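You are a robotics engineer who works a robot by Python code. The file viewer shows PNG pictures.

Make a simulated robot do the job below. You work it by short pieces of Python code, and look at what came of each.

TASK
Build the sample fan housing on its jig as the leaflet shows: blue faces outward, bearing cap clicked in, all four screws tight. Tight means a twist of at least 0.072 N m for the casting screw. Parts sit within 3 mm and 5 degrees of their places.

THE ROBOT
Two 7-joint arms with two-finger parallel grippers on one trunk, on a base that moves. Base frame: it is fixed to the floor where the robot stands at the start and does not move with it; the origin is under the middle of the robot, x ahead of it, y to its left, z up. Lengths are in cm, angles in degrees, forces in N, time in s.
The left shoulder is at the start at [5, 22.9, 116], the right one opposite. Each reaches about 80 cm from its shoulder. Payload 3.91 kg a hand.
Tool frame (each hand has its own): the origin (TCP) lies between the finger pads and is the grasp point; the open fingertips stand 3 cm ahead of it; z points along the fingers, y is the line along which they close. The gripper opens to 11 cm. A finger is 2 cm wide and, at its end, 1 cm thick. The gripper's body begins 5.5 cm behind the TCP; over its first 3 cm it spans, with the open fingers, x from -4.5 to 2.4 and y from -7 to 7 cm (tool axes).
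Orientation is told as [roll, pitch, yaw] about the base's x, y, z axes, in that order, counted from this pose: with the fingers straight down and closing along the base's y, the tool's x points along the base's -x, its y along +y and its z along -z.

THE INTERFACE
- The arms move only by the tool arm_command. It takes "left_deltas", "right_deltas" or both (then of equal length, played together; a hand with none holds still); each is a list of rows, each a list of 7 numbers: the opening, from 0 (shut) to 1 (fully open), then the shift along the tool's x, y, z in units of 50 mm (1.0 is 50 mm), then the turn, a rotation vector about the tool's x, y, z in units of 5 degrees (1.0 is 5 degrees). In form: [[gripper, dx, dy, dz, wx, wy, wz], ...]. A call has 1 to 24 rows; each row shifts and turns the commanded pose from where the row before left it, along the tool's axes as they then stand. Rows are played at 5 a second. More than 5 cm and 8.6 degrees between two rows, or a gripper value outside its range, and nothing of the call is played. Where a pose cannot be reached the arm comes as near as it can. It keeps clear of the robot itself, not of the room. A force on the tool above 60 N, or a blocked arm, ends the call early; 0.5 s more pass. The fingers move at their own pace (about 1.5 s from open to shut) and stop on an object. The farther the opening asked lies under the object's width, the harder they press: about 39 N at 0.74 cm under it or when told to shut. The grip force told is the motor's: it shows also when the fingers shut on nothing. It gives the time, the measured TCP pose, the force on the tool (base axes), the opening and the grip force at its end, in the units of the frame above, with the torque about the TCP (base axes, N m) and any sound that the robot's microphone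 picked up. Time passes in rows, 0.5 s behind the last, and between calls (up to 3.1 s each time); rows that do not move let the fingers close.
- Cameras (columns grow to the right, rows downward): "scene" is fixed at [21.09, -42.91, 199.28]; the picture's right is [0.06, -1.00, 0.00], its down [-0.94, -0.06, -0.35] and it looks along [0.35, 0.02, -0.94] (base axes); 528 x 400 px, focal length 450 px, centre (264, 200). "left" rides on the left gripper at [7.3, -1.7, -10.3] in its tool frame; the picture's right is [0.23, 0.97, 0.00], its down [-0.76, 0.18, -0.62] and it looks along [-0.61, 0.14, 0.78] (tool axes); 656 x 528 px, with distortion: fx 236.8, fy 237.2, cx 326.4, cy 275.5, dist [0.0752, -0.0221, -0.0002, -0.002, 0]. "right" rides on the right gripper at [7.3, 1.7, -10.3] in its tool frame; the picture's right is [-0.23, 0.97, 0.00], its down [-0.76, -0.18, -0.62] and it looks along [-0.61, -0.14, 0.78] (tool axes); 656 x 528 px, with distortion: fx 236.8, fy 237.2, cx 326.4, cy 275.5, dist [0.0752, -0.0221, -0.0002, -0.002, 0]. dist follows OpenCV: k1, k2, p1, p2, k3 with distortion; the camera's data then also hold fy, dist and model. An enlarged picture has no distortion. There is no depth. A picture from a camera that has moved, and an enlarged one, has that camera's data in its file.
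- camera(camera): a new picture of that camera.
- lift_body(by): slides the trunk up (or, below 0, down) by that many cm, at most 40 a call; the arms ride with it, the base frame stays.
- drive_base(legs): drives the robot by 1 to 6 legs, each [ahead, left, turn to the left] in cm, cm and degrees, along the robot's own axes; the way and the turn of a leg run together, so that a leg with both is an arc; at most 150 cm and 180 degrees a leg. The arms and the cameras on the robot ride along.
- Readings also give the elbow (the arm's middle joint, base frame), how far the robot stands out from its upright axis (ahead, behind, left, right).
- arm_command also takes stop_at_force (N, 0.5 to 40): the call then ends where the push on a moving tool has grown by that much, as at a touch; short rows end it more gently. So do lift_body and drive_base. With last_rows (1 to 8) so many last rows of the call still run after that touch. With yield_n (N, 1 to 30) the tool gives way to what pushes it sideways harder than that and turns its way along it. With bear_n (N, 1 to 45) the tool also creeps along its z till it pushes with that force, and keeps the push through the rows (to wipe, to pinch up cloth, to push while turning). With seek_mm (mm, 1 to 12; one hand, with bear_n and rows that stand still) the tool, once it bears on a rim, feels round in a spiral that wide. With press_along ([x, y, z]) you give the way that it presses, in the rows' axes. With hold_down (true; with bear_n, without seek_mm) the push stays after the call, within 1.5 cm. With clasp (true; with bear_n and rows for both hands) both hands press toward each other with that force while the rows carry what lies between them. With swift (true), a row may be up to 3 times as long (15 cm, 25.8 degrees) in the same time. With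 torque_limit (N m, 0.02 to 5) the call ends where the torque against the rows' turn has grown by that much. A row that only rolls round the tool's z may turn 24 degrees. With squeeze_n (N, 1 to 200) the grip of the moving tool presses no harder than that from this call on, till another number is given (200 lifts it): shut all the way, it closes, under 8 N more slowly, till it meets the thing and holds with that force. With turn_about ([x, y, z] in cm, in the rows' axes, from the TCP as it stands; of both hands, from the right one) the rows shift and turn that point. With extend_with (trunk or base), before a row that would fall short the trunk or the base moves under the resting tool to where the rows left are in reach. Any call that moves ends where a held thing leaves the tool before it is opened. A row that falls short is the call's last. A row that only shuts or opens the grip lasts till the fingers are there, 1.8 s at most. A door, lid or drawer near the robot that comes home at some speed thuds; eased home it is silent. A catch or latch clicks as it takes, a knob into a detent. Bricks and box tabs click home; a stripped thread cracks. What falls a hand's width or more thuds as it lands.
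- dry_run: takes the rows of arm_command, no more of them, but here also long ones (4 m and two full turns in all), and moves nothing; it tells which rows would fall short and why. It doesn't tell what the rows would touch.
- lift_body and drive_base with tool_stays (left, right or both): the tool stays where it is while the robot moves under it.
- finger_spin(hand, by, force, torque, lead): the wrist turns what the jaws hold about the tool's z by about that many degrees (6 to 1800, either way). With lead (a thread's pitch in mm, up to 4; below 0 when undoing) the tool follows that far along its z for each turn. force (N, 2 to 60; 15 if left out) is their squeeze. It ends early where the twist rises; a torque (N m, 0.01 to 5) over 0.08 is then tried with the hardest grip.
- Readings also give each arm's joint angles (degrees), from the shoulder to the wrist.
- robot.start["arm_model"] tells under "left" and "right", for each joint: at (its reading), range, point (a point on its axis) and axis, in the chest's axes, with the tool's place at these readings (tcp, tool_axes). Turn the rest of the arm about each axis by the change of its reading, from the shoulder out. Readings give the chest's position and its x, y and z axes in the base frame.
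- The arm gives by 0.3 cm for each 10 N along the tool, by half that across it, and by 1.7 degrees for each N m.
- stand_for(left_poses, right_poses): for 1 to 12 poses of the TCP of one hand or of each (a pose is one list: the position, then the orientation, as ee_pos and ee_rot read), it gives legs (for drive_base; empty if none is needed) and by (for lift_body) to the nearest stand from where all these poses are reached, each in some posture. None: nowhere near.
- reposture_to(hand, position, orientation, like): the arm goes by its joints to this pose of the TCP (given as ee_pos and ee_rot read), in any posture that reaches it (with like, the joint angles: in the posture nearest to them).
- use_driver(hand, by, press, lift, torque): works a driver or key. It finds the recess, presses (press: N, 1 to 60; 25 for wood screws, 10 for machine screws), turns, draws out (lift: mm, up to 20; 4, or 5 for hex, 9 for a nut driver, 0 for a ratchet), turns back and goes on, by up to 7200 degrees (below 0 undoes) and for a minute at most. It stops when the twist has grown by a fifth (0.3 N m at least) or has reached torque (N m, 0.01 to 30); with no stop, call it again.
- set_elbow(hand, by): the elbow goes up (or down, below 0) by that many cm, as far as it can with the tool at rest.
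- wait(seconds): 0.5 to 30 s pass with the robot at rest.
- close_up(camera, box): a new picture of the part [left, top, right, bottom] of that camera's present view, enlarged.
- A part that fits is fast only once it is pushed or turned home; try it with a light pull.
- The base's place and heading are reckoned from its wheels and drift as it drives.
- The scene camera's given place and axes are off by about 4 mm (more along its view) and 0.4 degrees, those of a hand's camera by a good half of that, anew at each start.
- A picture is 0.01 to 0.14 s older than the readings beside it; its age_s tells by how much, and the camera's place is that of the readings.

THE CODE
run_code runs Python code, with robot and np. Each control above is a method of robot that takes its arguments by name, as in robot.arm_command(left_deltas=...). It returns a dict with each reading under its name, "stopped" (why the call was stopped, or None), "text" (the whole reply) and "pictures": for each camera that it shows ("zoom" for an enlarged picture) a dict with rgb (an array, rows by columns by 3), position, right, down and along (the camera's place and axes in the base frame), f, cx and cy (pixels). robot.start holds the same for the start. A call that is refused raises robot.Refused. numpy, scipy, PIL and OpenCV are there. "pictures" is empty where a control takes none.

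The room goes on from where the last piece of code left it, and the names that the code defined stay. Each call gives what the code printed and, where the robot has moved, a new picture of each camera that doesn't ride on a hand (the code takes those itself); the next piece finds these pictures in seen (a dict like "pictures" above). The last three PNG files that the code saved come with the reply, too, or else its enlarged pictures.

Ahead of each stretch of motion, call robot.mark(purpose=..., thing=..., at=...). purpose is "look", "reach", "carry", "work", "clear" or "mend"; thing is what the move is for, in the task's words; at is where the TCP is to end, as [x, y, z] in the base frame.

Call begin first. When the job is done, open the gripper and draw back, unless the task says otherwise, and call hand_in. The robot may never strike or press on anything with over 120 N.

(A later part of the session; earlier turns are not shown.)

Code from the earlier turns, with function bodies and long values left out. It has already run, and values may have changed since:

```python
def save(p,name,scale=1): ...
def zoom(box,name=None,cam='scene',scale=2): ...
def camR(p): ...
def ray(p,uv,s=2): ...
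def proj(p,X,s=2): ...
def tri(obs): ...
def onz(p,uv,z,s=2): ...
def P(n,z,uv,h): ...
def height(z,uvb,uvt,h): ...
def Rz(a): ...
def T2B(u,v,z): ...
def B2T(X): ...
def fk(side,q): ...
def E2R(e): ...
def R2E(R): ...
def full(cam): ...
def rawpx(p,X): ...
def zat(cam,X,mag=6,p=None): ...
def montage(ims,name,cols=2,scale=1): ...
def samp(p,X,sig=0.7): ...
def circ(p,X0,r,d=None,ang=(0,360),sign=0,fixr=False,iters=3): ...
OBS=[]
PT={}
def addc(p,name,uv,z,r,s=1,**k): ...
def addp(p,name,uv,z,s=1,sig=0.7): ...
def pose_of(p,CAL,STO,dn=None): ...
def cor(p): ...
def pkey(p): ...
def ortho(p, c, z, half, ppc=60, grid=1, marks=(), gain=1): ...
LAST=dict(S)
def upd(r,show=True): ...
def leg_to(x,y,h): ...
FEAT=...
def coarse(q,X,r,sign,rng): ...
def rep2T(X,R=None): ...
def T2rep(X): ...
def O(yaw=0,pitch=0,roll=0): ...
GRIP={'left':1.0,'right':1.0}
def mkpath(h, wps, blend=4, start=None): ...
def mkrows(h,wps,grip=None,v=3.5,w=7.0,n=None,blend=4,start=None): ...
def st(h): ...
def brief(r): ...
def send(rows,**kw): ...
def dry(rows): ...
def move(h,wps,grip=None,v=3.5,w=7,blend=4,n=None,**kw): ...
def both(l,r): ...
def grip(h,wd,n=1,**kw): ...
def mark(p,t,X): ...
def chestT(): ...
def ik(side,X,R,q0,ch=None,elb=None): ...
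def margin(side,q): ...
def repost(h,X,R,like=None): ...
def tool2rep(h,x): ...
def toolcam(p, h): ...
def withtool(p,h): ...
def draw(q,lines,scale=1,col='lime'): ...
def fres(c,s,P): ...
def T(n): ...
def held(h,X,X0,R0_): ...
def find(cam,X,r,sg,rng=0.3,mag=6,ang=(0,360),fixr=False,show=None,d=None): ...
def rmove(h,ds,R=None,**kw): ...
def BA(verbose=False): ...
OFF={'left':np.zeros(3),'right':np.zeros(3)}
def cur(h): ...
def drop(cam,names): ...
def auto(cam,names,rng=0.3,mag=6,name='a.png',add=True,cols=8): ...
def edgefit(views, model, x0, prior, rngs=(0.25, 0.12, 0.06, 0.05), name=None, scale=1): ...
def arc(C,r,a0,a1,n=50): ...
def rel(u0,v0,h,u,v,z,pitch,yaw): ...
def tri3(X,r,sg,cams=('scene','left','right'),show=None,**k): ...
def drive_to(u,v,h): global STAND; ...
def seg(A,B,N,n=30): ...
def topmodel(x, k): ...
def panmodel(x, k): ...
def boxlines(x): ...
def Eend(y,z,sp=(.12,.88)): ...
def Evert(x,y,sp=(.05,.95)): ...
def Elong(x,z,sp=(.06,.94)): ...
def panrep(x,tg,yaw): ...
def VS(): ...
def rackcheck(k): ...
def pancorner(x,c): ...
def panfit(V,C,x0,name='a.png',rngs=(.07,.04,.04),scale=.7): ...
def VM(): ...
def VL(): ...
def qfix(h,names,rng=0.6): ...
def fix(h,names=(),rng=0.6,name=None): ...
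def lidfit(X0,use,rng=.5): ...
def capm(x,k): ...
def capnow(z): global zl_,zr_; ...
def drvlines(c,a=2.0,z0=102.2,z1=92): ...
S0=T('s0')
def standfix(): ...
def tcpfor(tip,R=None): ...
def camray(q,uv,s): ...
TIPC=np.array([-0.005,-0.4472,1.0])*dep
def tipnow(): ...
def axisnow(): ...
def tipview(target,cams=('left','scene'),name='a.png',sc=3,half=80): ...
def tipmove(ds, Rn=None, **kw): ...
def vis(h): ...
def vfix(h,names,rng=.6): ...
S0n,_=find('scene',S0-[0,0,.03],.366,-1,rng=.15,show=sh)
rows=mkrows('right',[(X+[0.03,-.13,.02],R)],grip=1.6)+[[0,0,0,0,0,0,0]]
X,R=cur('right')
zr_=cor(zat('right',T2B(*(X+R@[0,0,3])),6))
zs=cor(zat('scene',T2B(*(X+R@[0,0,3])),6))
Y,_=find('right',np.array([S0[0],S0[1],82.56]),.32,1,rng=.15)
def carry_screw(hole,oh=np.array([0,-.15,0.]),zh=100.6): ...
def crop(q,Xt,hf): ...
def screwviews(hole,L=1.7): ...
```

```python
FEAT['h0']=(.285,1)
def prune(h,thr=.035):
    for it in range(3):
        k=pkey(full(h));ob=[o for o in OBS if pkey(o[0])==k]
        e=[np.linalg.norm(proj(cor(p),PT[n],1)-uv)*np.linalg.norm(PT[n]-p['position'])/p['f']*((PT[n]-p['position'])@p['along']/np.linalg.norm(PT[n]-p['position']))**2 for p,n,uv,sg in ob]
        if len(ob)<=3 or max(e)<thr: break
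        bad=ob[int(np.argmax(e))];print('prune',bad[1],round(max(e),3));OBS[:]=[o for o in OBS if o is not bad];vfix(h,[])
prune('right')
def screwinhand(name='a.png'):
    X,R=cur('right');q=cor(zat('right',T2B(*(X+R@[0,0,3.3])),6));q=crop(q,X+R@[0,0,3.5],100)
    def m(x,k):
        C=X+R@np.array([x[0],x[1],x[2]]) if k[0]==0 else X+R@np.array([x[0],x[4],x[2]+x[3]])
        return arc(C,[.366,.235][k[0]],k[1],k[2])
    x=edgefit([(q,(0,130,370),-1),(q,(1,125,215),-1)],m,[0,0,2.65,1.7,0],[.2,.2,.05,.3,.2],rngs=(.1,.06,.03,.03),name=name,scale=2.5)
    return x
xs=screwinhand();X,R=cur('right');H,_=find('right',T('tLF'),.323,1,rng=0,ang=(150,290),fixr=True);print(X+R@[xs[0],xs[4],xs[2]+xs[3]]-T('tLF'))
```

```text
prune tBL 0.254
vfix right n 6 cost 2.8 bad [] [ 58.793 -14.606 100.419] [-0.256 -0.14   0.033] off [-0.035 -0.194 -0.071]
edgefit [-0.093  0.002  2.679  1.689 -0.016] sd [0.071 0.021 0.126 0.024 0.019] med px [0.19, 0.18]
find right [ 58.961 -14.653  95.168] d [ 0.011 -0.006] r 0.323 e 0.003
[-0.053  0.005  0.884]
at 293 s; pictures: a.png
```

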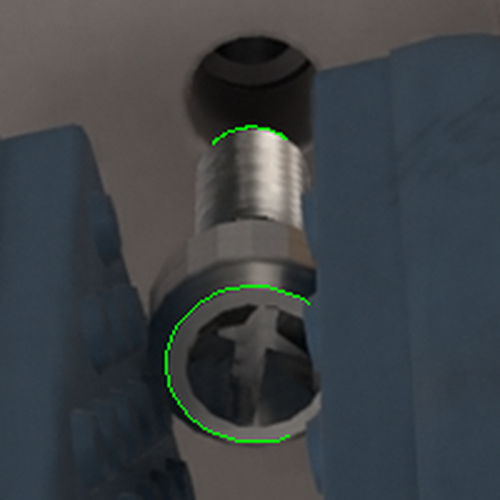

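```python
def lower_screw(hole,xs):
    X,R=cur('right');H=T('t'+hole);e=X+R@[xs[0],xs[4],xs[2]+1.72]-H;print('err',e)
    r=rmove('right',[(-e[0],-e[1],-.4),(-e[0],-e[1],-e[2]-1.0)],v=.2,blend=.1,stop_at_force=2.2)
    return r
r=lower_screw('LF',xs)
vfix('right',['jNL','jNR','tRF','s1']);xs2=screwinhand();X,R=cur('right');print('head',X+R@xs2[:3]-T('tLF'))
```

```text
err [-0.053  0.005  0.853]
  > right joints allow a turn about the tool's z of: [280.0, -70.0]
right T [ 58.878 -14.67   98.539] [-0.3   -0.1   -0.199] F [0.732 0.874 0.2  ] M [-0.015 -0.024 -0.01 ] w 0.82 gf 26.3 q [81.4, -1.1, -92.9, 84.4, -98.5, 86.8, -94.2]
vfix right n 4 cost 0.8 bad [] [ 58.817 -14.671  98.664] [-0.217 -0.208  0.055] off [-0.096 -0.195  0.054]
edgefit [-0.092  0.004  2.673  1.914  0.164] sd [0.068 0.02  0.122 0.028 0.02 ] med px [0.16, 0.49]
head [-0.03  -0.031  0.824]
at 295 s; pictures: scene, a.png
```

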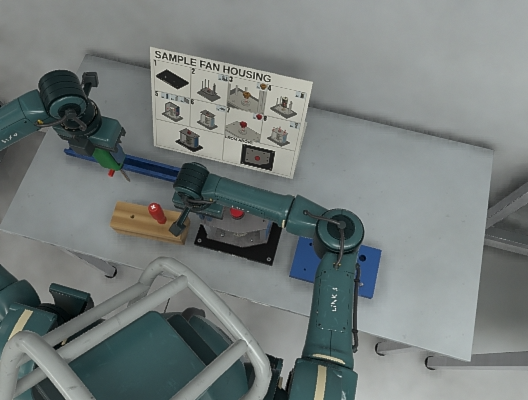

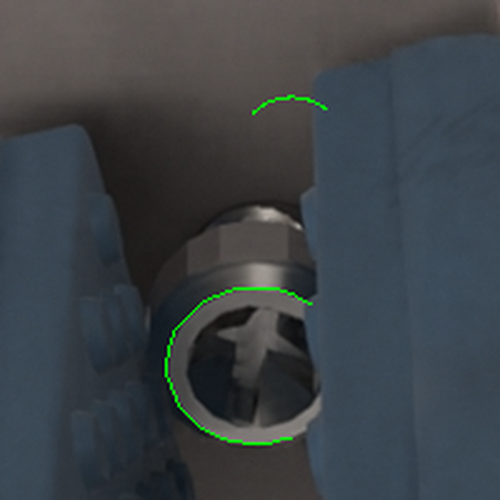

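```python
mark('work','casting screw',cur('right')[0]-[0,0,.15])
r=rmove('right',[(0,0,-.25)],v=.06,stop_at_force=2)
r=robot.finger_spin(hand='right',by=360,force=15,lead=0.8);brief(r);st('right');GRIP['right']=LAST['right_width']/11
save(full('right'),'b.png')
vfix('right',['jNL','jNR','jFL','tRF','tBR','tBL','s1']);prune('right')
X,R=cur('right');save(zat('right',T2B(*(T('tLF')+[0,0,.6])),6),'a.png')
```

```text
> right joints allow a turn about the tool's z of: [280.0, -70.0]
  > stopped in row 1 (right hand): the force on the tool changed by as much as was asked; the commanded pose now lies on the row's line, as far along as the tool got
STOPPED stopped in row 1 (right hand): the force on the tool changed by as much as was asked; the commanded pose now lies on the row's line, as far along as the tool got
right T [ 58.889 -14.769  98.724] [-0.3   -0.1   -0.199] F [2.975 0.436 0.3  ] M [ 0.022 -0.057  0.   ] w 0.82 gf 25.8 q [81.4, -1.0, -93.0, 84.4, -98.6, 86.7, -94.2]
  > left_mean force: [0.08, 0.41, -3.35]
  > right_mean force: [-0.49, -0.43, 0.36]
  > fingers rolled: 360.0
  > strokes: 3
right T [ 59.051 -14.714  98.364] [  0.     -0.5   179.501] F [ 0.021 -0.098 -0.1  ] M [ 0.002 -0.01   0.01 ] w 1.49 gf 0.0 q [76.6, -0.9, -87.9, 83.6, -103.0, 90.8, 84.4]
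vfix right n 2 cost 4.6 bad ['jNL', 'jNR', 'jFL'] [ 58.943 -14.632  98.362] [  0.253  -0.661 179.628] off [-0.204 -0.113  0.052]
at 307 s; pictures: scene, b.png, a.png
```

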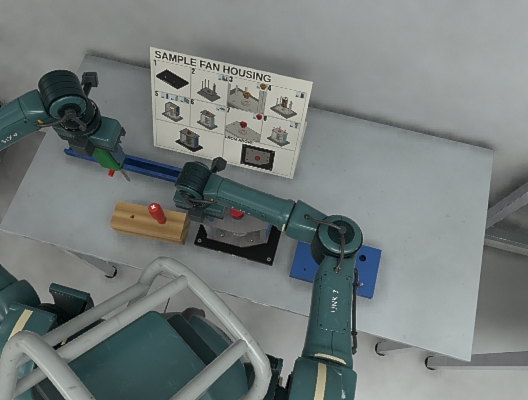

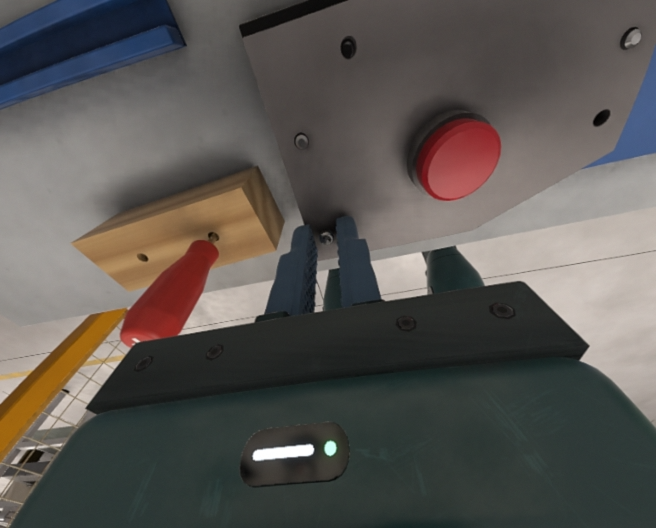

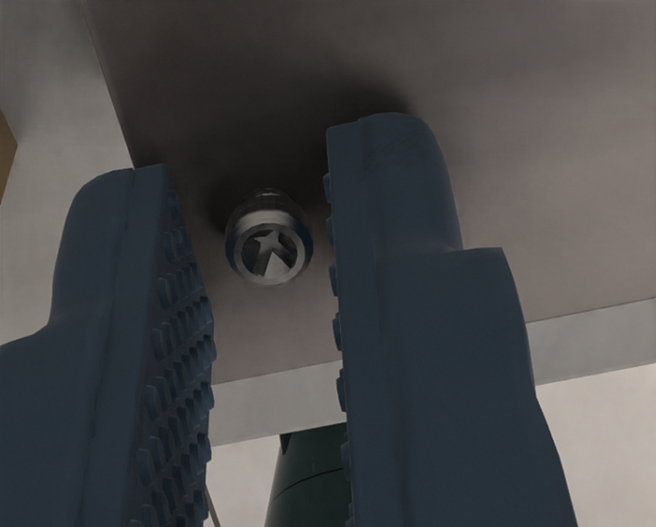

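```python
def goto_screw(i,yaw=0):
    X,R=cur('right');S_=T('s%d'%i);y0=R2E(R)[2];y0=y0-360 if y0>20 else y0
    t=np.array([S_[0],S_[1],86.6])-np.array([-.08,-.12,.03])+OFF['right']
    mark('reach','casting screw',(S_[0],S_[1],85.65))
    rows={'right':mkrows('right',[(X+[0,0,2],R),(X+[0,0,5],None),((t[0]+1,-36,103),O((y0+yaw)/2)),((t[0],t[1],97),None),((t[0],t[1],90),O(yaw)),(t,O(yaw))],grip=2.2,v=3.0,w=8.2,blend=4)}
    d=dry(rows)
    if 'every row' in d['text']: send(rows)
goto_screw(1)
vfix('right',['h0','s1','s2','s3','jNR','hrot']);prune('right');vfix('left',['jNL','jFL','jFR','tBR','tBL'])
sh=[];HD={};HD['LF']=tri3(T('tLF')+[0,0,.8],.366,-1,('scene','left'),show=sh,rng=.25);print(HD['LF']-T('tLF'));montage(sh,'a.png')
```

```text
dry: every row is in reach
  > right joints allow a turn about the tool's z of: [190.0, -150.0]
  > right joints allow a turn about the tool's z of: [330.0, -60.0]
right T [ 55.283 -45.962  86.532] [ 0.2   -0.1    0.201] F [-0.65   0.167 -0.2  ] M [ 0.025  0.026 -0.01 ] w 2.17 gf 0.1 q [67.9, 53.8, -101.2, 113.6, -114.8, 69.3, -114.7]
vfix right n 6 cost 3.1 bad [] [ 55.472 -45.92   86.508] [0.431 0.208 0.268] off [-0.015 -0.07   0.028]
vfix left n 5 cost 1.6 bad [] [ 60.11    4.029 119.204] [  0.483   0.069 179.7  ] off [-0.324 -0.181 -0.146]
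tri [ 58.902 -14.683  95.854] [0.021 0.021]
[-0.048 -0.036  0.686]
at 313 s; pictures: scene, a.png
```

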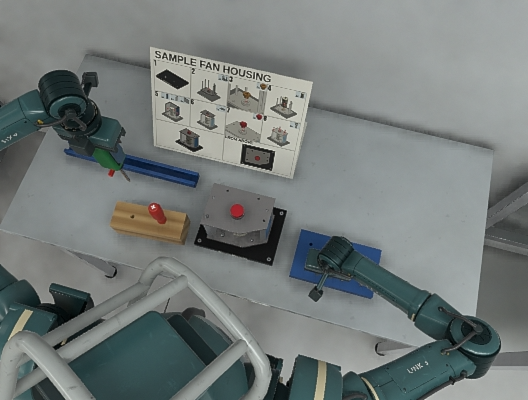

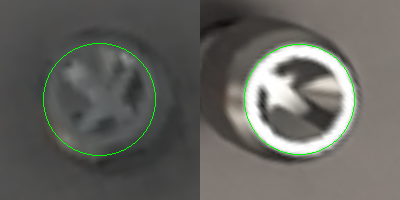

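```python
def pick_screw(i,hole):
    S_=T('s%d'%i)
    r=move('right',[((S_[0],S_[1],86.1),O(0)),((S_[0],S_[1],85.45),O(0))],v=.18,blend=.2,stop_at_force=2.2)
    r=grip('right',0,squeeze_n=14)
    if not .6<LAST['right_width']<1.1: return False
    H=T('t'+hole);mark('carry','casting screw',(H[0],H[1],98.6))
    PT['h%d'%i]=T2B(*(T('h0')+S_-S0));FEAT['h%d'%i]=(.285,1)
    X,R=cur('right');t=np.array([H[0],H[1],100.4])-np.array([-.06,-.18,-.05])+OFF['right']
    a=mkrows('right',[(X+[0,0,2.4],R)],v=.8)
    b=mkrows('right',[((X[0],X[1],103.5),None),((t[0],t[1],103.5),O(0)),(t,O(0))],v=3.0,blend=5,start=(X+[0,0,2.4],R))
    a=[[0,0,0,-z/5,0,0,0] for z in (.3,.5,.7,.9)]
    d=dry({'right':a+b})
    if 'every row' in d['text']: send({'right':a+b});return True
if pick_screw(1,'BL'):
    vfix('right',['jNL','jFL','tRF','tBR','s2','s3']);prune('right');xs=screwinhand();X,R=cur('right');print(X+R@[xs[0],xs[4],xs[2]+xs[3]]-T('tBL'))
    find('right',T('tBL'),.323,1,rng=0,ang=(150,290),fixr=True)
```

```text
> right joints allow a turn about the tool's z of: [330.0, -60.0]
  > stopped in row 8 (right hand): the force on the tool changed by as much as was asked; the commanded pose now lies on the row's line, as far along as the tool got
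STOPPED stopped in row 8 (right hand): the force on the tool changed by as much as was asked; the commanded pose now lies on the row's line, as far along as the tool got
right T [ 55.394 -45.742  85.588] [-0.2   -0.2    0.101] F [-0.378  0.328  1.2  ] M [0.006 0.022 0.   ] w 2.17 gf 0.0 q [67.0, 52.9, -101.6, 112.6, -116.1, 68.8, -114.2]
  > left_mean force: [0.25, 0.18, -2.98]
  > right_mean force: [-0.05, 0.04, 0.2]
  > right joints allow a turn about the tool's z of: [330.0, -60.0]
right T [ 55.395 -45.701  85.598] [ 0.    -0.4   -0.399] F [ 0.378 -0.328 -0.3  ] M [-0.029 -0.006  0.01 ] w 0.81 gf 26.5 q [66.9, 53.0, -101.5, 112.7, -116.4, 68.7, -113.6]
dry: every row is in reach
  > right joints allow a turn about the tool's z of: [280.0, -60.0]
right T [ 66.853 -17.318 100.288] [-0.3   -0.1    0.101] F [-0.105  0.489  0.   ] M [ 0.022 -0.006  0.04 ] w 0.81 gf 26.9 q [83.8, 0.2, -91.0, 70.6, -95.7, 87.2, -109.8]
vfix right n 2 cost 0.0 bad ['jFL'] [ 66.722 -17.474 100.31 ] [-0.152  0.016  0.131] off [-0.146 -0.227  0.05 ]
edgefit [-0.05  -0.011  2.779  1.714 -0.013] sd [0.097 0.028 0.173 0.033 0.025] med px [0.22, 0.18]
[ 0.046 -0.044  0.649]
find right [ 66.733 -17.469  95.167] d [ 0.008 -0.014] r 0.323 e 0.002
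at 322 s; pictures: scene, a.png
```

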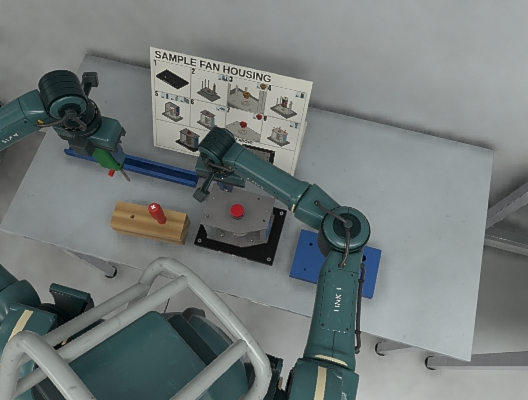

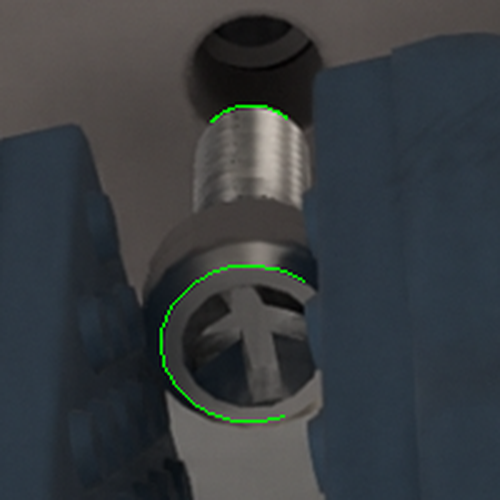

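```python
def norm_xs(xs):
    x=xs.copy();dz=x[2]-2.68;x[2]=2.68;x[0]+=dz*.556;x[1]+=dz*.134;x[4]+=dz*.134;return x
def set_screw(hole,xs):
    r=lower_screw(hole,norm_xs(xs));X,R=cur('right')
    if X[2]>98.95: print('stopped high');return False
    mark('work','casting screw',X-[0,0,.15])
    r=robot.finger_spin(hand='right',by=330,force=15,lead=0.8);brief(r);st('right');GRIP['right']=LAST['right_width']/11
    save(zat('right',T2B(*(T('t'+hole)+[0,0,.6])),6),'a.png',.7);return True
set_screw('BL',xs)
```

```text
err [-0.009 -0.031  0.742]
  > right joints allow a turn about the tool's z of: [300.0, -60.0]
  > stopped in row 8 (right hand): the force on the tool changed by as much as was asked; the commanded pose now lies on the row's line, as far along as the tool got
STOPPED stopped in row 8 (right hand): the force on the tool changed by as much as was asked; the commanded pose now lies on the row's line, as far along as the tool got
right T [ 66.647 -17.603  99.46 ] [-0.2   -0.1    0.101] F [-0.489 -0.105  0.5  ] M [0.001 0.041 0.02 ] w 0.81 gf 26.4 q [83.0, 0.2, -91.5, 70.5, -96.3, 86.4, -109.7]
stopped high
at 324 s; pictures: scene
```

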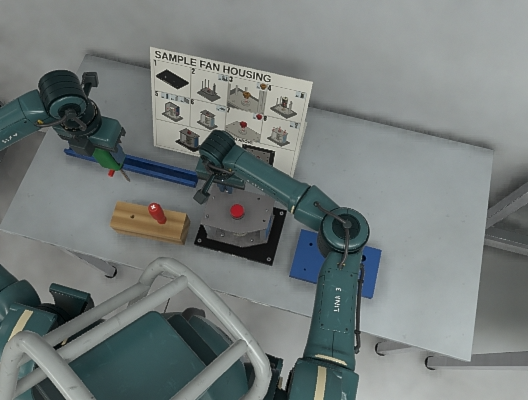

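```python
vfix('right',['tLF','tRF','tBR','hbush','hcap','hrot']);prune('right');xs=screwinhand();X,R=cur('right');x=norm_xs(xs);print(X+R@[x[0],x[4],x[2]+x[3]]-T('tBL'))
```

```text
vfix right n 3 cost 0.6 bad ['tLF', 'hrot'] [ 66.606 -17.452  99.462] [ 0.064 -0.316  0.231] off [-0.186 -0.076  0.052]
edgefit [-0.028  0.     2.73   1.71  -0.004] sd [0.093 0.027 0.168 0.031 0.024] med px [0.2, 0.09]
[-0.095  0.011 -0.095]
at 324 s; pictures: a.png
```

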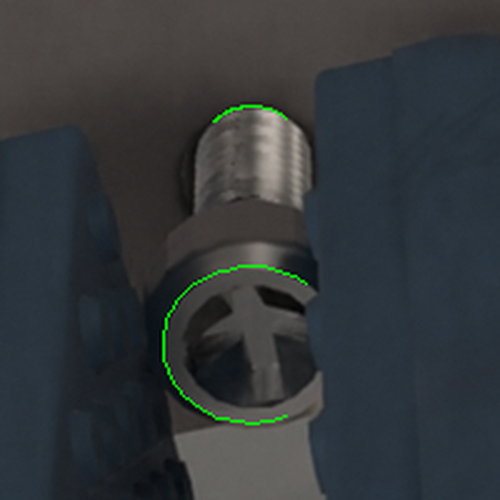

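```python
r=rmove('right',[(.11,0,.04),(.11,0,-.95)],v=.1,blend=.03,stop_at_force=2.5)
X,R=cur('right')
def spin_start(hole):
    X,R=cur('right');mark('work','casting screw',X-[0,0,.15])
    r=robot.finger_spin(hand='right',by=330,force=15,lead=0.8);brief(r);st('right');GRIP['right']=LAST['right_width']/11
    save(zat('right',T2B(*(T('t'+hole)+[0,0,.6])),6),'a.png',.7)
if X[2]<98.95: spin_start('BL')
else: vfix('right',['tRF','tBR','hbush','hcap']);xs=screwinhand()
```

```text
> right joints allow a turn about the tool's z of: [300.0, -60.0]
  > stopped in row 13 (right hand): the force on the tool changed by as much as was asked; the commanded pose now lies on the row's line, as far along as the tool got
STOPPED stopped in row 13 (right hand): the force on the tool changed by as much as was asked; the commanded pose now lies on the row's line, as far along as the tool got
right T [ 66.572 -17.336  98.582] [-0.2   -0.1    0.101] F [ 0.092 -0.901  0.7  ] M [-0.037 -0.018  0.   ] w 0.81 gf 27.0 q [82.3, 0.0, -92.1, 69.9, -96.8, 85.6, -110.1]
  > left_mean force: [0.13, -0.04, -3.11]
  > right_mean force: [-0.54, 0.49, 0.37]
  > fingers rolled: 330.0
  > strokes: 3
right T [ 66.632 -17.426  98.752] [  -0.4     -0.1   -150.199] F [-0.356  0.23  -0.7  ] M [ 0.    0.   -0.01] w 1.55 gf 0.1 q [80.0, 0.3, -88.6, 70.0, -99.5, 87.6, 39.6]
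at 338 s; pictures: scene, a.png
```

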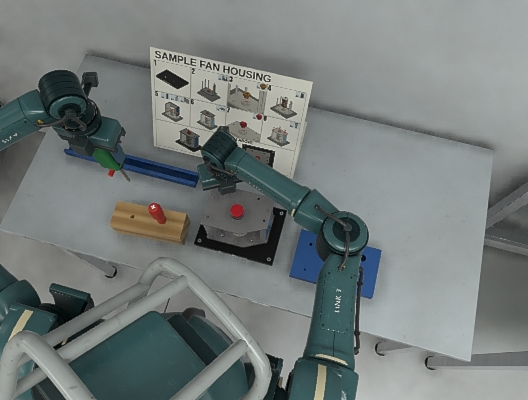

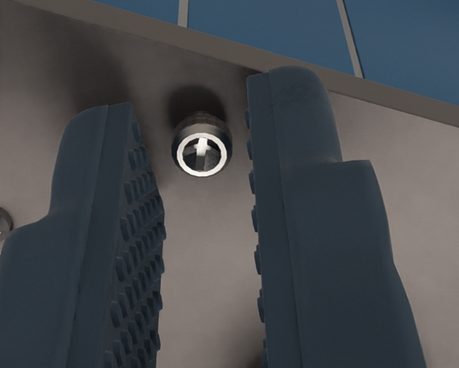

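```python
goto_screw(2)
vfix('right',['h0','h1','s2','s3','jNR','hrot','hbush']);prune('right');vfix('left',['jNL','jFL','jFR','tBR','tRF'])
sh=[];HD['BL']=tri3(T('tBL')+[0,0,.8],.366,-1,('scene','left'),show=sh,rng=.25);print(HD['BL']-T('tBL'));montage(sh,'b.png')
def hover_check(hole,feats):
    vfix('right',feats);prune('right');xs=screwinhand();X,R=cur('right');x=norm_xs(xs);print('tip',X+R@[x[0],x[4],x[2]+x[3]]-T('t'+hole))
    find('right',T('t'+hole),.323,1,rng=0,ang=(150,290),fixr=True);return xs
if pick_screw(2,'BR'): xs=hover_check('BR',['tRF','hrot','hbush','hcap','s3','jNR','jNL'])
```

```text
dry: every row is in reach
  > right joints allow a turn about the tool's z of: [300.0, -50.0]
right T [ 55.286 -50.843  86.392] [-0.    -0.4    0.101] F [-0.013 -0.412  0.5  ] M [ 0.031 -0.003 -0.01 ] w 2.23 gf 0.1 q [68.3, 61.2, -101.7, 113.1, -113.6, 66.5, -122.3]
vfix right n 5 cost 1.4 bad ['hbush'] [ 55.457 -50.906  86.415] [ 0.013 -0.312  0.289] off [-0.015 -0.139  0.075]
vfix left n 5 cost 4.2 bad [] [ 60.079   4.002 119.243] [  0.426   0.121 179.692] off [-0.354 -0.208 -0.107]
tri [ 66.691 -17.487  95.86 ] [0.005 0.005]
[-0.034 -0.031  0.692]
  > right joints allow a turn about the tool's z of: [300.0, -50.0]
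  > stopped in row 7 (right hand): the force on the tool changed by as much as was asked; the commanded pose now lies on the row's line, as far along as the tool got
STOPPED stopped in row 7 (right hand): the force on the tool changed by as much as was asked; the commanded pose now lies on the row's line, as far along as the tool got
right T [ 55.464 -50.987  85.625] [-0.1    0.     0.101] F [-0.006 -0.922  1.   ] M [ 0.007  0.063 -0.03 ] w 2.23 gf 0.1 q [67.5, 60.3, -102.0, 111.9, -113.8, 66.0, -122.4]
  > left_mean force: [-0.06, -0.01, -3.32]
  > right_mean force: [0.29, 0.01, 0.4]
  > right joints allow a turn about the tool's z of: [300.0, -50.0]
right T [ 55.446 -50.949  85.625] [-0.3    0.2   -0.299] F [0.167 0.65  0.7  ] M [ 0.014 -0.017 -0.02 ] w 0.84 gf 13.9 q [67.4, 60.3, -101.9, 111.9, -113.8, 66.1, -122.1]
dry: every row is in reach
  > right joints allow a turn about the tool's z of: [280.0, -60.0]
right T [ 66.631 -25.32  100.675] [0.3   0.1   0.201] F [ 0.188  0.552 -0.1  ] M [0.008 0.012 0.   ] w 0.84 gf 13.8 q [83.7, 14.7, -91.1, 84.2, -95.7, 86.5, -110.9]
vfix right n 5 cost 4.3 bad [] [ 66.536 -25.332 100.411] [ 0.447 -0.054  0.549] off [-0.11  -0.151 -0.189]
edgefit [0.12  0.053 2.338 1.633 0.049] sd [0.11  0.032 0.197 0.036 0.027] med px [0.39, 0.09]
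tip [-0.1    0.146  0.931]
find right [ 66.667 -25.42   95.167] d [-0.043  0.021] r 0.323 e 0.003
at 350 s; pictures: scene, b.png, a.png
```

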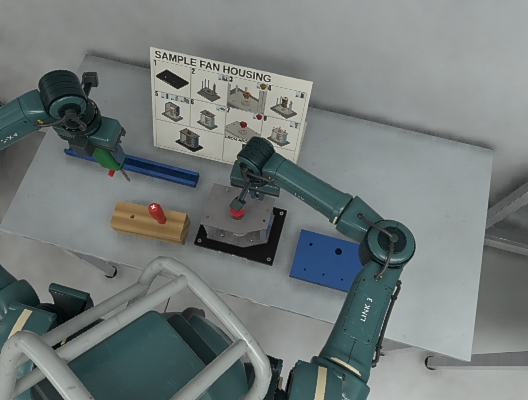

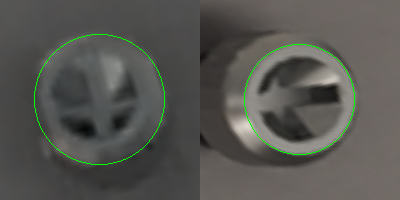

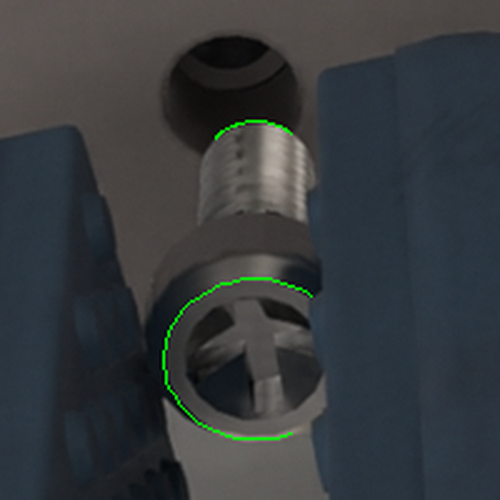

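```python
def tiperr(hole,xs):
    x=norm_xs(xs);X,R=cur('right');return X+R@[x[0],x[4],x[2]+1.71]-T('t'+hole)
def insert(hole,xs,feats):
    vfix('right',['t'+hole],.1)
    e=tiperr(hole,xs);print('err',e)
    rmove('right',[(-e[0],-e[1],-(e[2]-.25))],v=.3)
    vfix('right',feats);prune('right');e=tiperr(hole,xs);print('err',e)
    r=rmove('right',[(-e[0],-e[1],-.12),(-e[0],-e[1],-e[2]-1.0)],v=.15,blend=.03,stop_at_force=2.4)
    if cur('right')[0][2]<98.95: spin_start(hole)
    else: print('HIGH');vfix('right',feats);print(tiperr(hole,screwinhand()))
insert('BR',xs,['tRF','hrot','hbush','hcap','s3'])
```

```text
vfix right n 6 cost 6.8 bad [] [ 66.538 -25.344 100.464] [ 0.525 -0.074  0.523] off [-0.108 -0.163 -0.136]
err [-0.096  0.141  0.907]
  > right joints allow a turn about the tool's z of: [290.0, -60.0]
right T [ 66.559 -25.544  99.864] [0.3   0.1   0.201] F [-0.126  0.587 -0.2  ] M [0.008 0.012 0.03 ] w 0.84 gf 13.5 q [83.3, 15.0, -91.4, 84.1, -96.1, 85.9, -111.2]
vfix right n 4 cost 1.5 bad [] [ 66.617 -25.541  99.996] [ 0.574 -0.233  0.452] off [-0.05  -0.161 -0.004]
err [-0.005 -0.052  0.44 ]
  > right joints allow a turn about the tool's z of: [300.0, -60.0]
  > stopped in row 11 (right hand): the force on the tool changed by as much as was asked; the commanded pose now lies on the row's line, as far along as the tool got
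STOPPED stopped in row 11 (right hand): the force on the tool changed by as much as was asked; the commanded pose now lies on the row's line, as far along as the tool got
right T [ 66.734 -25.517  98.546] [0.3   0.1   0.201] F [-0.656 -0.755  0.5  ] M [-0.036  0.074 -0.05 ] w 0.78 gf 13.1 q [82.0, 14.6, -92.2, 83.3, -97.1, 84.7, -111.4]
  > left_mean force: [-0.13, 0.35, -3.19]
  > right_mean force: [-0.51, -0.18, -0.24]
  > fingers rolled: 330.0
  > strokes: 3
right T [ 66.78  -25.538  98.696] [   0.1      0.3   -150.199] F [ 0.489  0.105 -0.5  ] M [0.017 0.014 0.   ] w 1.57 gf 0.1 q [77.7, 14.6, -86.2, 83.4, -102.1, 88.9, 38.5]
at 365 s; pictures: scene, a.png
```

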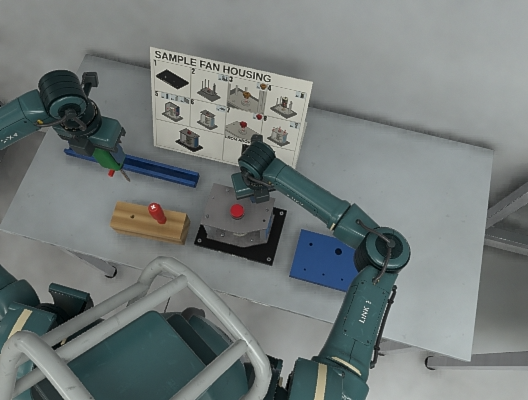

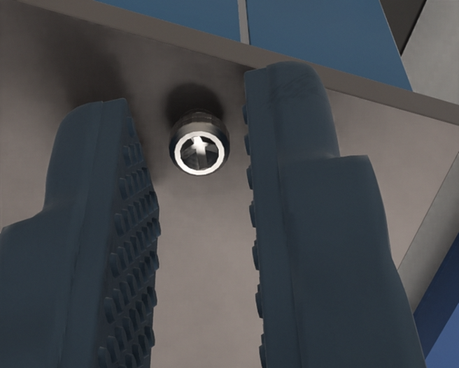

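```python
goto_screw(3)
vfix('right',['h0','h1','h2','s3','jNR','hrot','hbush']);prune('right');vfix('left',['jNL','jFL','jFR','tRF'])
sh=[];HD['BR']=tri3(T('tBR')+[0,0,.75],.366,-1,('scene','left'),show=sh,rng=.2);print(HD['BR']-T('tBR'));montage(sh,'b.png')
if pick_screw(3,'RF'): xs=hover_check('RF',['hrot','hbush','hcap','h0','h1','h2','jNR','jNL'])
```

```text
dry: every row is in reach
  > right joints allow a turn about the tool's z of: [310.0, -40.0]
right T [ 55.409 -55.752  86.366] [ 0.4   -0.1    0.201] F [ 0.245 -0.663  0.5  ] M [ 0.02   0.004 -0.03 ] w 2.2 gf 0.1 q [65.5, 67.6, -98.6, 110.5, -111.1, 64.5, -132.1]
vfix right n 5 cost 1.6 bad ['s3'] [ 55.508 -55.733  86.348] [0.562 0.083 0.426] off [ 0.05  -0.141 -0.022]
vfix left n 9 cost 6.3 bad [] [ 60.087   4.029 119.209] [  0.476   0.109 179.7  ] off [-0.347 -0.181 -0.141]
tri [ 66.683 -25.417  95.894] [0.028 0.028]
[-0.026  0.024  0.727]
  > right joints allow a turn about the tool's z of: [310.0, -40.0]
  > stopped in row 7 (right hand): the force on the tool changed by as much as was asked; the commanded pose now lies on the row's line, as far along as the tool got
STOPPED stopped in row 7 (right hand): the force on the tool changed by as much as was asked; the commanded pose now lies on the row's line, as far along as the tool got
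right T [ 55.426 -55.975  85.528] [-0.2   -0.2   -0.299] F [ 0.211 -0.978  0.5  ] M [-0.008  0.039  0.   ] w 2.2 gf 0.1 q [64.6, 67.1, -98.9, 109.8, -112.4, 63.7, -131.2]
  > left_mean force: [-0.01, -0.08, -3.03]
  > right_mean force: [-0.24, 0.23, 0.44]
  > right joints allow a turn about the tool's z of: [310.0, -40.0]
right T [ 55.459 -55.937  85.538] [-0.3   -0.1   -0.299] F [-0.272 -0.161 -0.4  ] M [ 0.01   0.002 -0.02 ] w 0.81 gf 27.3 q [64.6, 67.0, -98.9, 109.7, -112.3, 63.9, -131.2]
dry: every row is in reach
  > right joints allow a turn about the tool's z of: [280.0, -70.0]
right T [ 61.617 -28.253 100.448] [-0.     0.2    0.201] F [ 0.28  -0.349 -0.1  ] M [ 0.012 -0.008  0.02 ] w 0.8 gf 27.5 q [82.0, 22.8, -89.7, 100.1, -97.6, 88.5, -103.0]
vfix right n 8 cost 3.6 bad [] [ 61.588 -28.189 100.33 ] [0.15  0.45  0.387] off [ 0.02  -0.077 -0.14 ]
edgefit [-0.056 -0.005  2.718  1.685  0.015] sd [0.096 0.028 0.172 0.031 0.024] med px [0.2, 0.18]
tip [-0.027  0.059  0.796]
find right [ 61.697 -28.226  95.168] d [ 0.081 -0.01 ] r 0.323 e 0.003
at 378 s; pictures: scene, b.png, a.png
```

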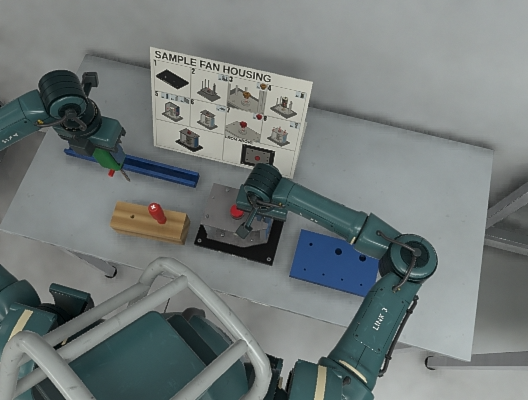

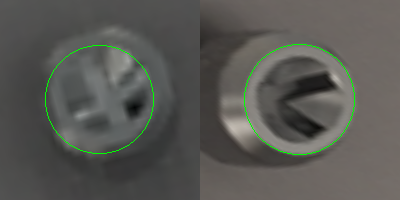

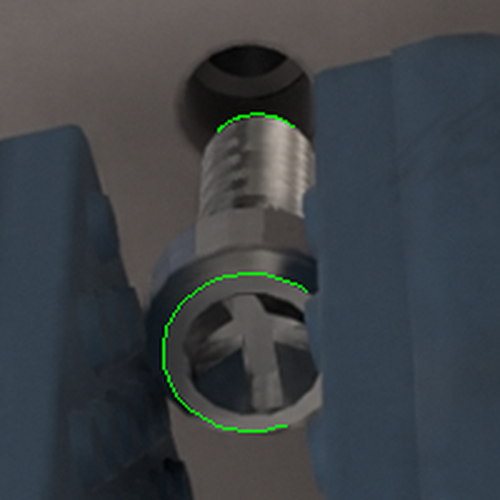

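```python
PT['tRF']=T2B(61.68,-28.225,95.168)
insert('RF',xs,['hrot','hbush','hcap','h0','h1','h2','jNR','jNL'])
```

```text
vfix right n 9 cost 3.8 bad [] [ 61.574 -28.185 100.331] [0.142 0.408 0.389] off [ 0.006 -0.073 -0.139]
err [-0.102  0.072  0.773]
  > right joints allow a turn about the tool's z of: [280.0, -70.0]
right T [ 61.721 -28.154  99.911] [0.1   0.1   0.201] F [ 0.071 -0.803 -1.1  ] M [-0.027 -0.016  0.   ] w 0.8 gf 27.0 q [81.6, 22.9, -90.0, 100.0, -98.1, 88.0, -103.2]
vfix right n 8 cost 3.4 bad [] [ 61.66  -28.231  99.91 ] [0.285 0.338 0.367] off [-0.055 -0.151 -0.14 ]
err [-0.011  0.036  0.352]
  > right joints allow a turn about the tool's z of: [280.0, -70.0]
  > stopped in row 11 (right hand): the force on the tool changed by as much as was asked; the commanded pose now lies on the row's line, as far along as the tool got
STOPPED stopped in row 11 (right hand): the force on the tool changed by as much as was asked; the commanded pose now lies on the row's line, as far along as the tool got
right T [ 61.753 -28.335  98.44 ] [-0.     0.1    0.201] F [-0.705 -0.05   1.1  ] M [-0.034  0.013  0.   ] w 0.8 gf 27.3 q [80.4, 22.7, -91.0, 99.2, -99.4, 86.9, -103.6]
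  > left_mean force: [-0.02, 0.0, -3.24]
  > right_mean force: [0.13, -0.42, -0.04]
  > fingers rolled: 330.0
  > strokes: 3
right T [ 61.554 -28.264  98.3  ] [  -0.       0.1   -150.199] F [-0.433  0.111  1.6  ] M [ 0.024 -0.015 -0.01 ] w 1.51 gf 0.1 q [73.0, 22.4, -82.4, 99.4, -105.5, 93.4, 45.4]
at 392 s; pictures: scene, a.png
```

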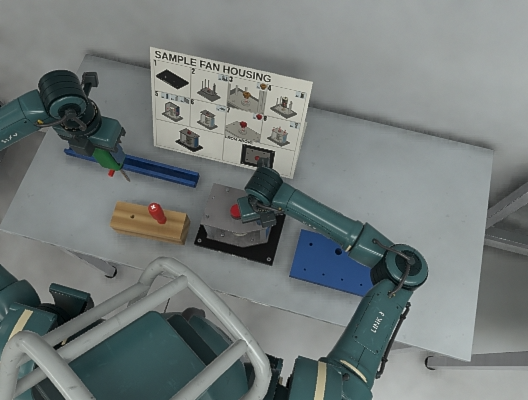

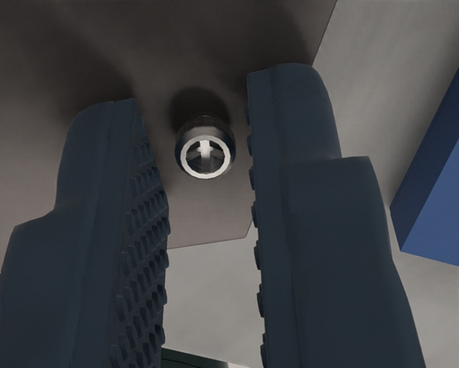

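```python
X,R=cur('right');mark('clear','casting screw',(62,-47.5,107))
r=move('right',[(X+[0,0,2.5],R),(X+[0,0,5.5],None),((62,-47.5,107),O(180))],grip=6,v=2.6,blend=3) if False else None
rows=mkrows('right',[(X+[0,0,2.5],R),(X+[0,0,5.5],None),((62,-47.5,107),O(180))],grip=1.6,v=2.6,blend=3)
for i,rw in enumerate(rows):
    if i>=3: rw[0]=1.0
send({'right':rows})
vfix('right',['jNR','jFR','hrot','hbush','hcap','h0','h1','h2']);prune('right');vfix('left',['jNL','jFL','jFR'])
sh=[]
for n in ('LF','BL','BR','RF'):
    HD[n]=tri3(T('t'+n)+[0,0,.7],.366,-1,('scene','left','right'),show=sh,rng=.15);print(n,HD[n]-T('t'+n))
montage(sh,'a.png',12,.55);montage([full('right'),zat('right',T2B(63,-22,95.5),4)],'b.png')
```

```text
> right joints allow a turn about the tool's z of: [120.0, -220.0]
right T [ 62.314 -47.597 107.17 ] [   0.       0.2   -179.999] F [ 0.475 -0.307 -0.5  ] M [ 0.002 -0.01  -0.01 ] w 11.0 gf 0.1 q [77.0, 53.2, -70.5, 109.9, -94.5, 100.9, 54.6]
vfix right n 8 cost 6.1 bad [] [ 62.377 -47.464 107.22 ] [   0.22     0.064 -179.705] off [ 0.008 -0.018 -0.09 ]
vfix left n 8 cost 6.5 bad [] [ 60.149   3.994 119.256] [  0.419   0.006 179.716] off [-0.275 -0.214 -0.094]
tri [ 58.864 -14.739  95.903] [0.003 0.086 0.087]
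LF [-0.086 -0.093  0.735]
tri [ 66.737 -17.519  95.782] [0.032 0.024 0.02 ]
BL [ 0.012 -0.064  0.614]
tri [ 66.775 -25.44   95.862] [0.055 0.034 0.04 ]
BR [0.066 0.002 0.695]
tri [ 61.727 -28.293  95.814] [0.056 0.059 0.068]
RF [ 0.047 -0.068  0.646]
at 395 s; pictures: scene, a.png, b.png
```

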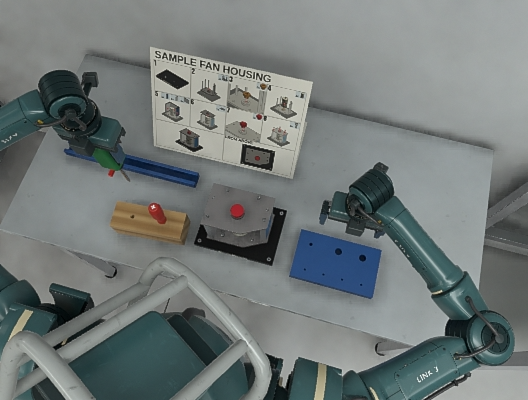

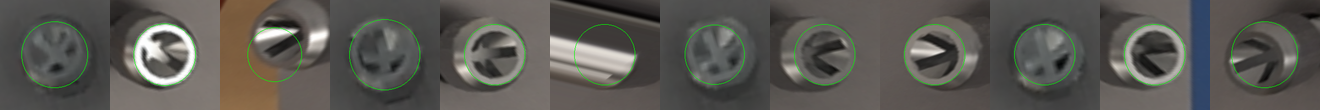

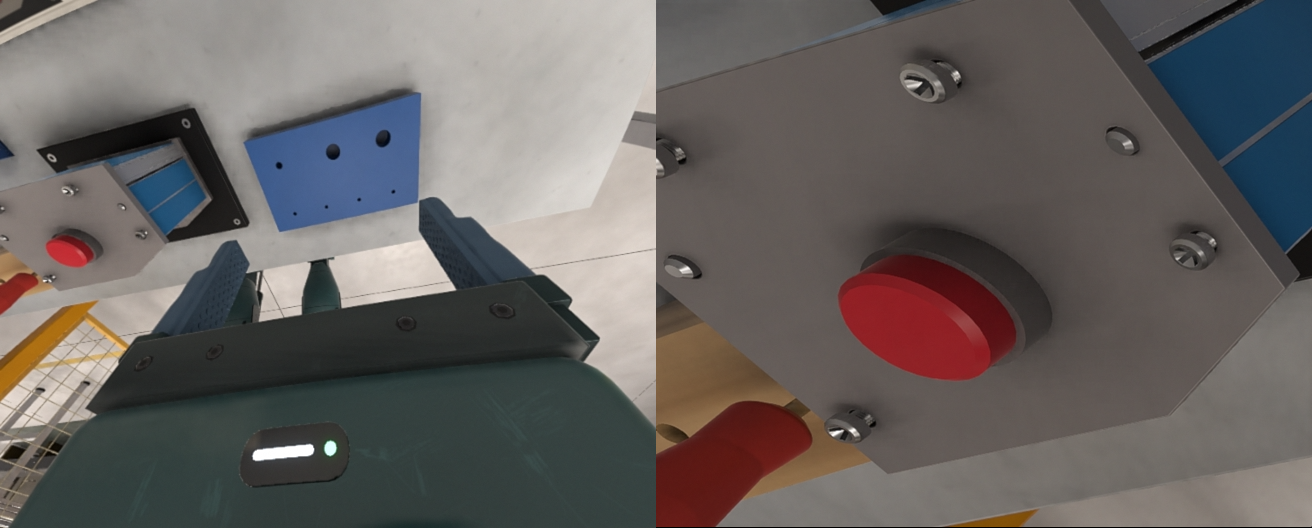

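```python
HD={'LF':np.array([58.92,-14.67,95.86]),'BL':np.array([66.71,-17.47,95.86]),'BR':np.array([66.72,-25.43,95.87]),'RF':np.array([61.68,-28.23,95.85])}
def headshots(cam='right',hf=60): 
    qf=cor(full(cam));return [crop(cor(zat(cam,T2B(*HD[n]),6,qf)),HD[n]-[0,0,.3],hf) for n in ('RF','BR','BL','LF')]
before=headshots()
PT['kcap']=T2B(61.84,-21.43,97.28);FEAT['kcap']=(1.4,0)
for n in HD: PT['w'+n]=T2B(*HD[n]);FEAT['w'+n]=(.366,-1)
tg=HD['RF'];X,R=cur('left');d=tg+[0,0,.7]-tipnow();mark('reach','casting screw',X+d)
r=tipmove([d+[0,0,4],d],O(180),v=2.8,blend=4)
LFE=['jNL','jNR','jFL','jFR','hrot','hbush','hcap','h0']
vfix('left',LFE);prune('left');find('left',tg,.366,-1,rng=0,ang=(-110,110),fixr=True,d=.12)
qs=tipview(tg,('left','right'),sc=3,half=70)
```

```text
> left joints allow a turn about the tool's z of: [250.0, -130.0]
left T [ 61.21  -28.22  113.666] [  0.1     0.    179.501] F [ 0.28  -0.349 -2.9  ] M [-0.047 -0.02   0.   ] w 4.17 gf 39.1 q [109.7, 7.1, -98.7, 87.6, -70.1, 85.0, 77.9]
vfix left n 6 cost 4.2 bad ['jNL', 'jNR'] [ 61.295 -28.115 113.603] [  0.121  -0.093 179.713] off [-0.19  -0.109 -0.157]
find left [ 61.698 -28.269  95.85 ] d [ 0.018 -0.039] r 0.366 e 0.003
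tip [ 61.631 -28.156  96.277] tip-target [-0.049  0.074  0.427] axis [  0.119  -0.059 179.709]
at 398 s; pictures: scene, a.png
```

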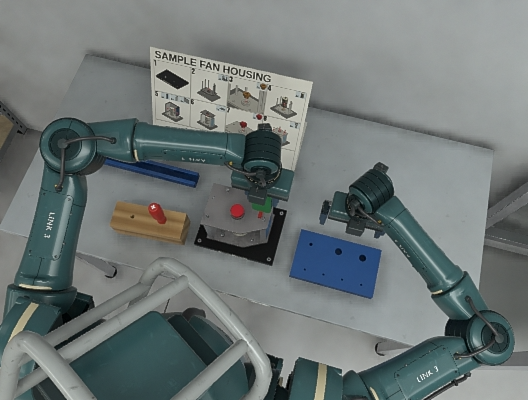

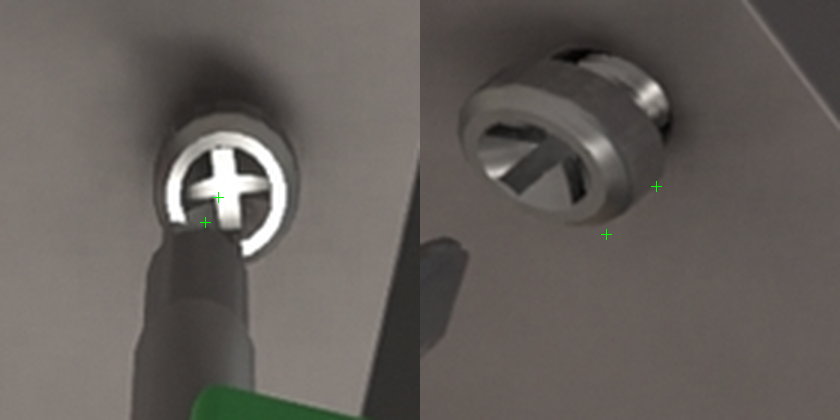

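```python
RFE=['jNR','jFR','jFL','hrot','hbush','hcap','h0','h1','h2']
vfix('right',RFE);prune('right');vfix('left',LFE)
qs=tipview(tg,('left','right'),sc=4,half=60)
```

```text
vfix right n 9 cost 7.1 bad [] [ 62.387 -47.524 107.175] [   0.216    0.101 -179.695] off [-0.004 -0.072 -0.105]
vfix left n 13 cost 8.4 bad ['jNL'] [ 61.336 -28.123 113.616] [  0.105  -0.17  179.711] off [-0.149 -0.117 -0.144]
tip [ 61.649 -28.158  96.29 ] tip-target [-0.031  0.072  0.44 ] axis [  0.103  -0.135 179.707]
at 398 s; pictures: a.png
```

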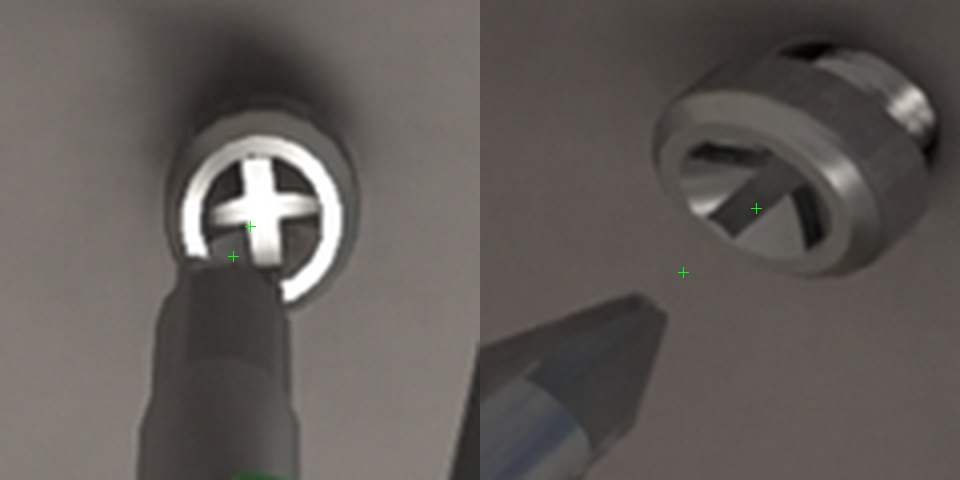

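```python
ql,sl=qs['left'];qr,sr=qs['right']
Hh,e=tri([(ql,(262,220),sl),(qr,(272,196),sr)]);Hh=B2T(Hh);print(Hh,e)
Tt,e=tri([(ql,(229,292),sl),(qr,(174,304),sr)]);print(B2T(Tt),e,B2T(Tt)-Hh)
X,R=vis('left');print(R.T@(B2T(Tt)-X), (Tt-ql['position'])@camR(ql),TIPC)
```

```text
[ 61.735 -28.272  95.871] [0.01 0.01]
[ 61.591 -28.155  96.514] [0.036 0.036] [-0.144  0.117  0.644]
[ 0.307 -0.001 17.101] [ -0.146 -11.485  25.952] [ -0.13  -11.668  26.092]
at 398 s; pictures: none, as the robot has not moved
```

```python
TIPC=(Tt-ql['position'])@camR(ql);HD['RF']=Hh
r=tipmove([[.11,-.09,-.12]],v=.3)
vfix('left',LFE);print(tipnow()-Hh)
mark('work','casting screw',cur('left')[0]-[0,0,1.1])
t0=LAST['clock']
r=robot.use_driver(hand='left',by=2160,press=12,torque=0.15);brief(r);st('left');print('time',LAST['clock']-t0)
vfix('right',RFE);vfix('left',LFE);prune('left');qs=tipview(Hh,('left','right'),sc=3.5,half=65)
```

```text
> left joints allow a turn about the tool's z of: [250.0, -130.0]
left T [ 61.426 -28.165 113.396] [  0.1    -0.1   179.501] F [-0.308  0.956 -3.1  ] M [0.003 0.031 0.02 ] w 4.17 gf 38.8 q [109.6, 6.9, -98.8, 87.1, -70.1, 85.0, 77.6]
vfix left n 6 cost 3.8 bad ['jNL', 'jNR'] [ 61.465 -28.168 113.513] [  0.124  -0.134 179.705] off [-0.11  -0.12  -0.027]
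[-0.003  0.066  0.541]
Traceback (most recent call last):
  File "code114", line 6, in <module>
    r=robot.use_driver(hand='left',by=2160,press=12,torque=0.15);brief(r);st('left');print('time',LAST['clock']-t0)
Refused: null is not a number from 0 to 20
at 399 s; pictures: scene, 1581_zoom.png, 1582_zoom.png, 1583_zoom.png
```

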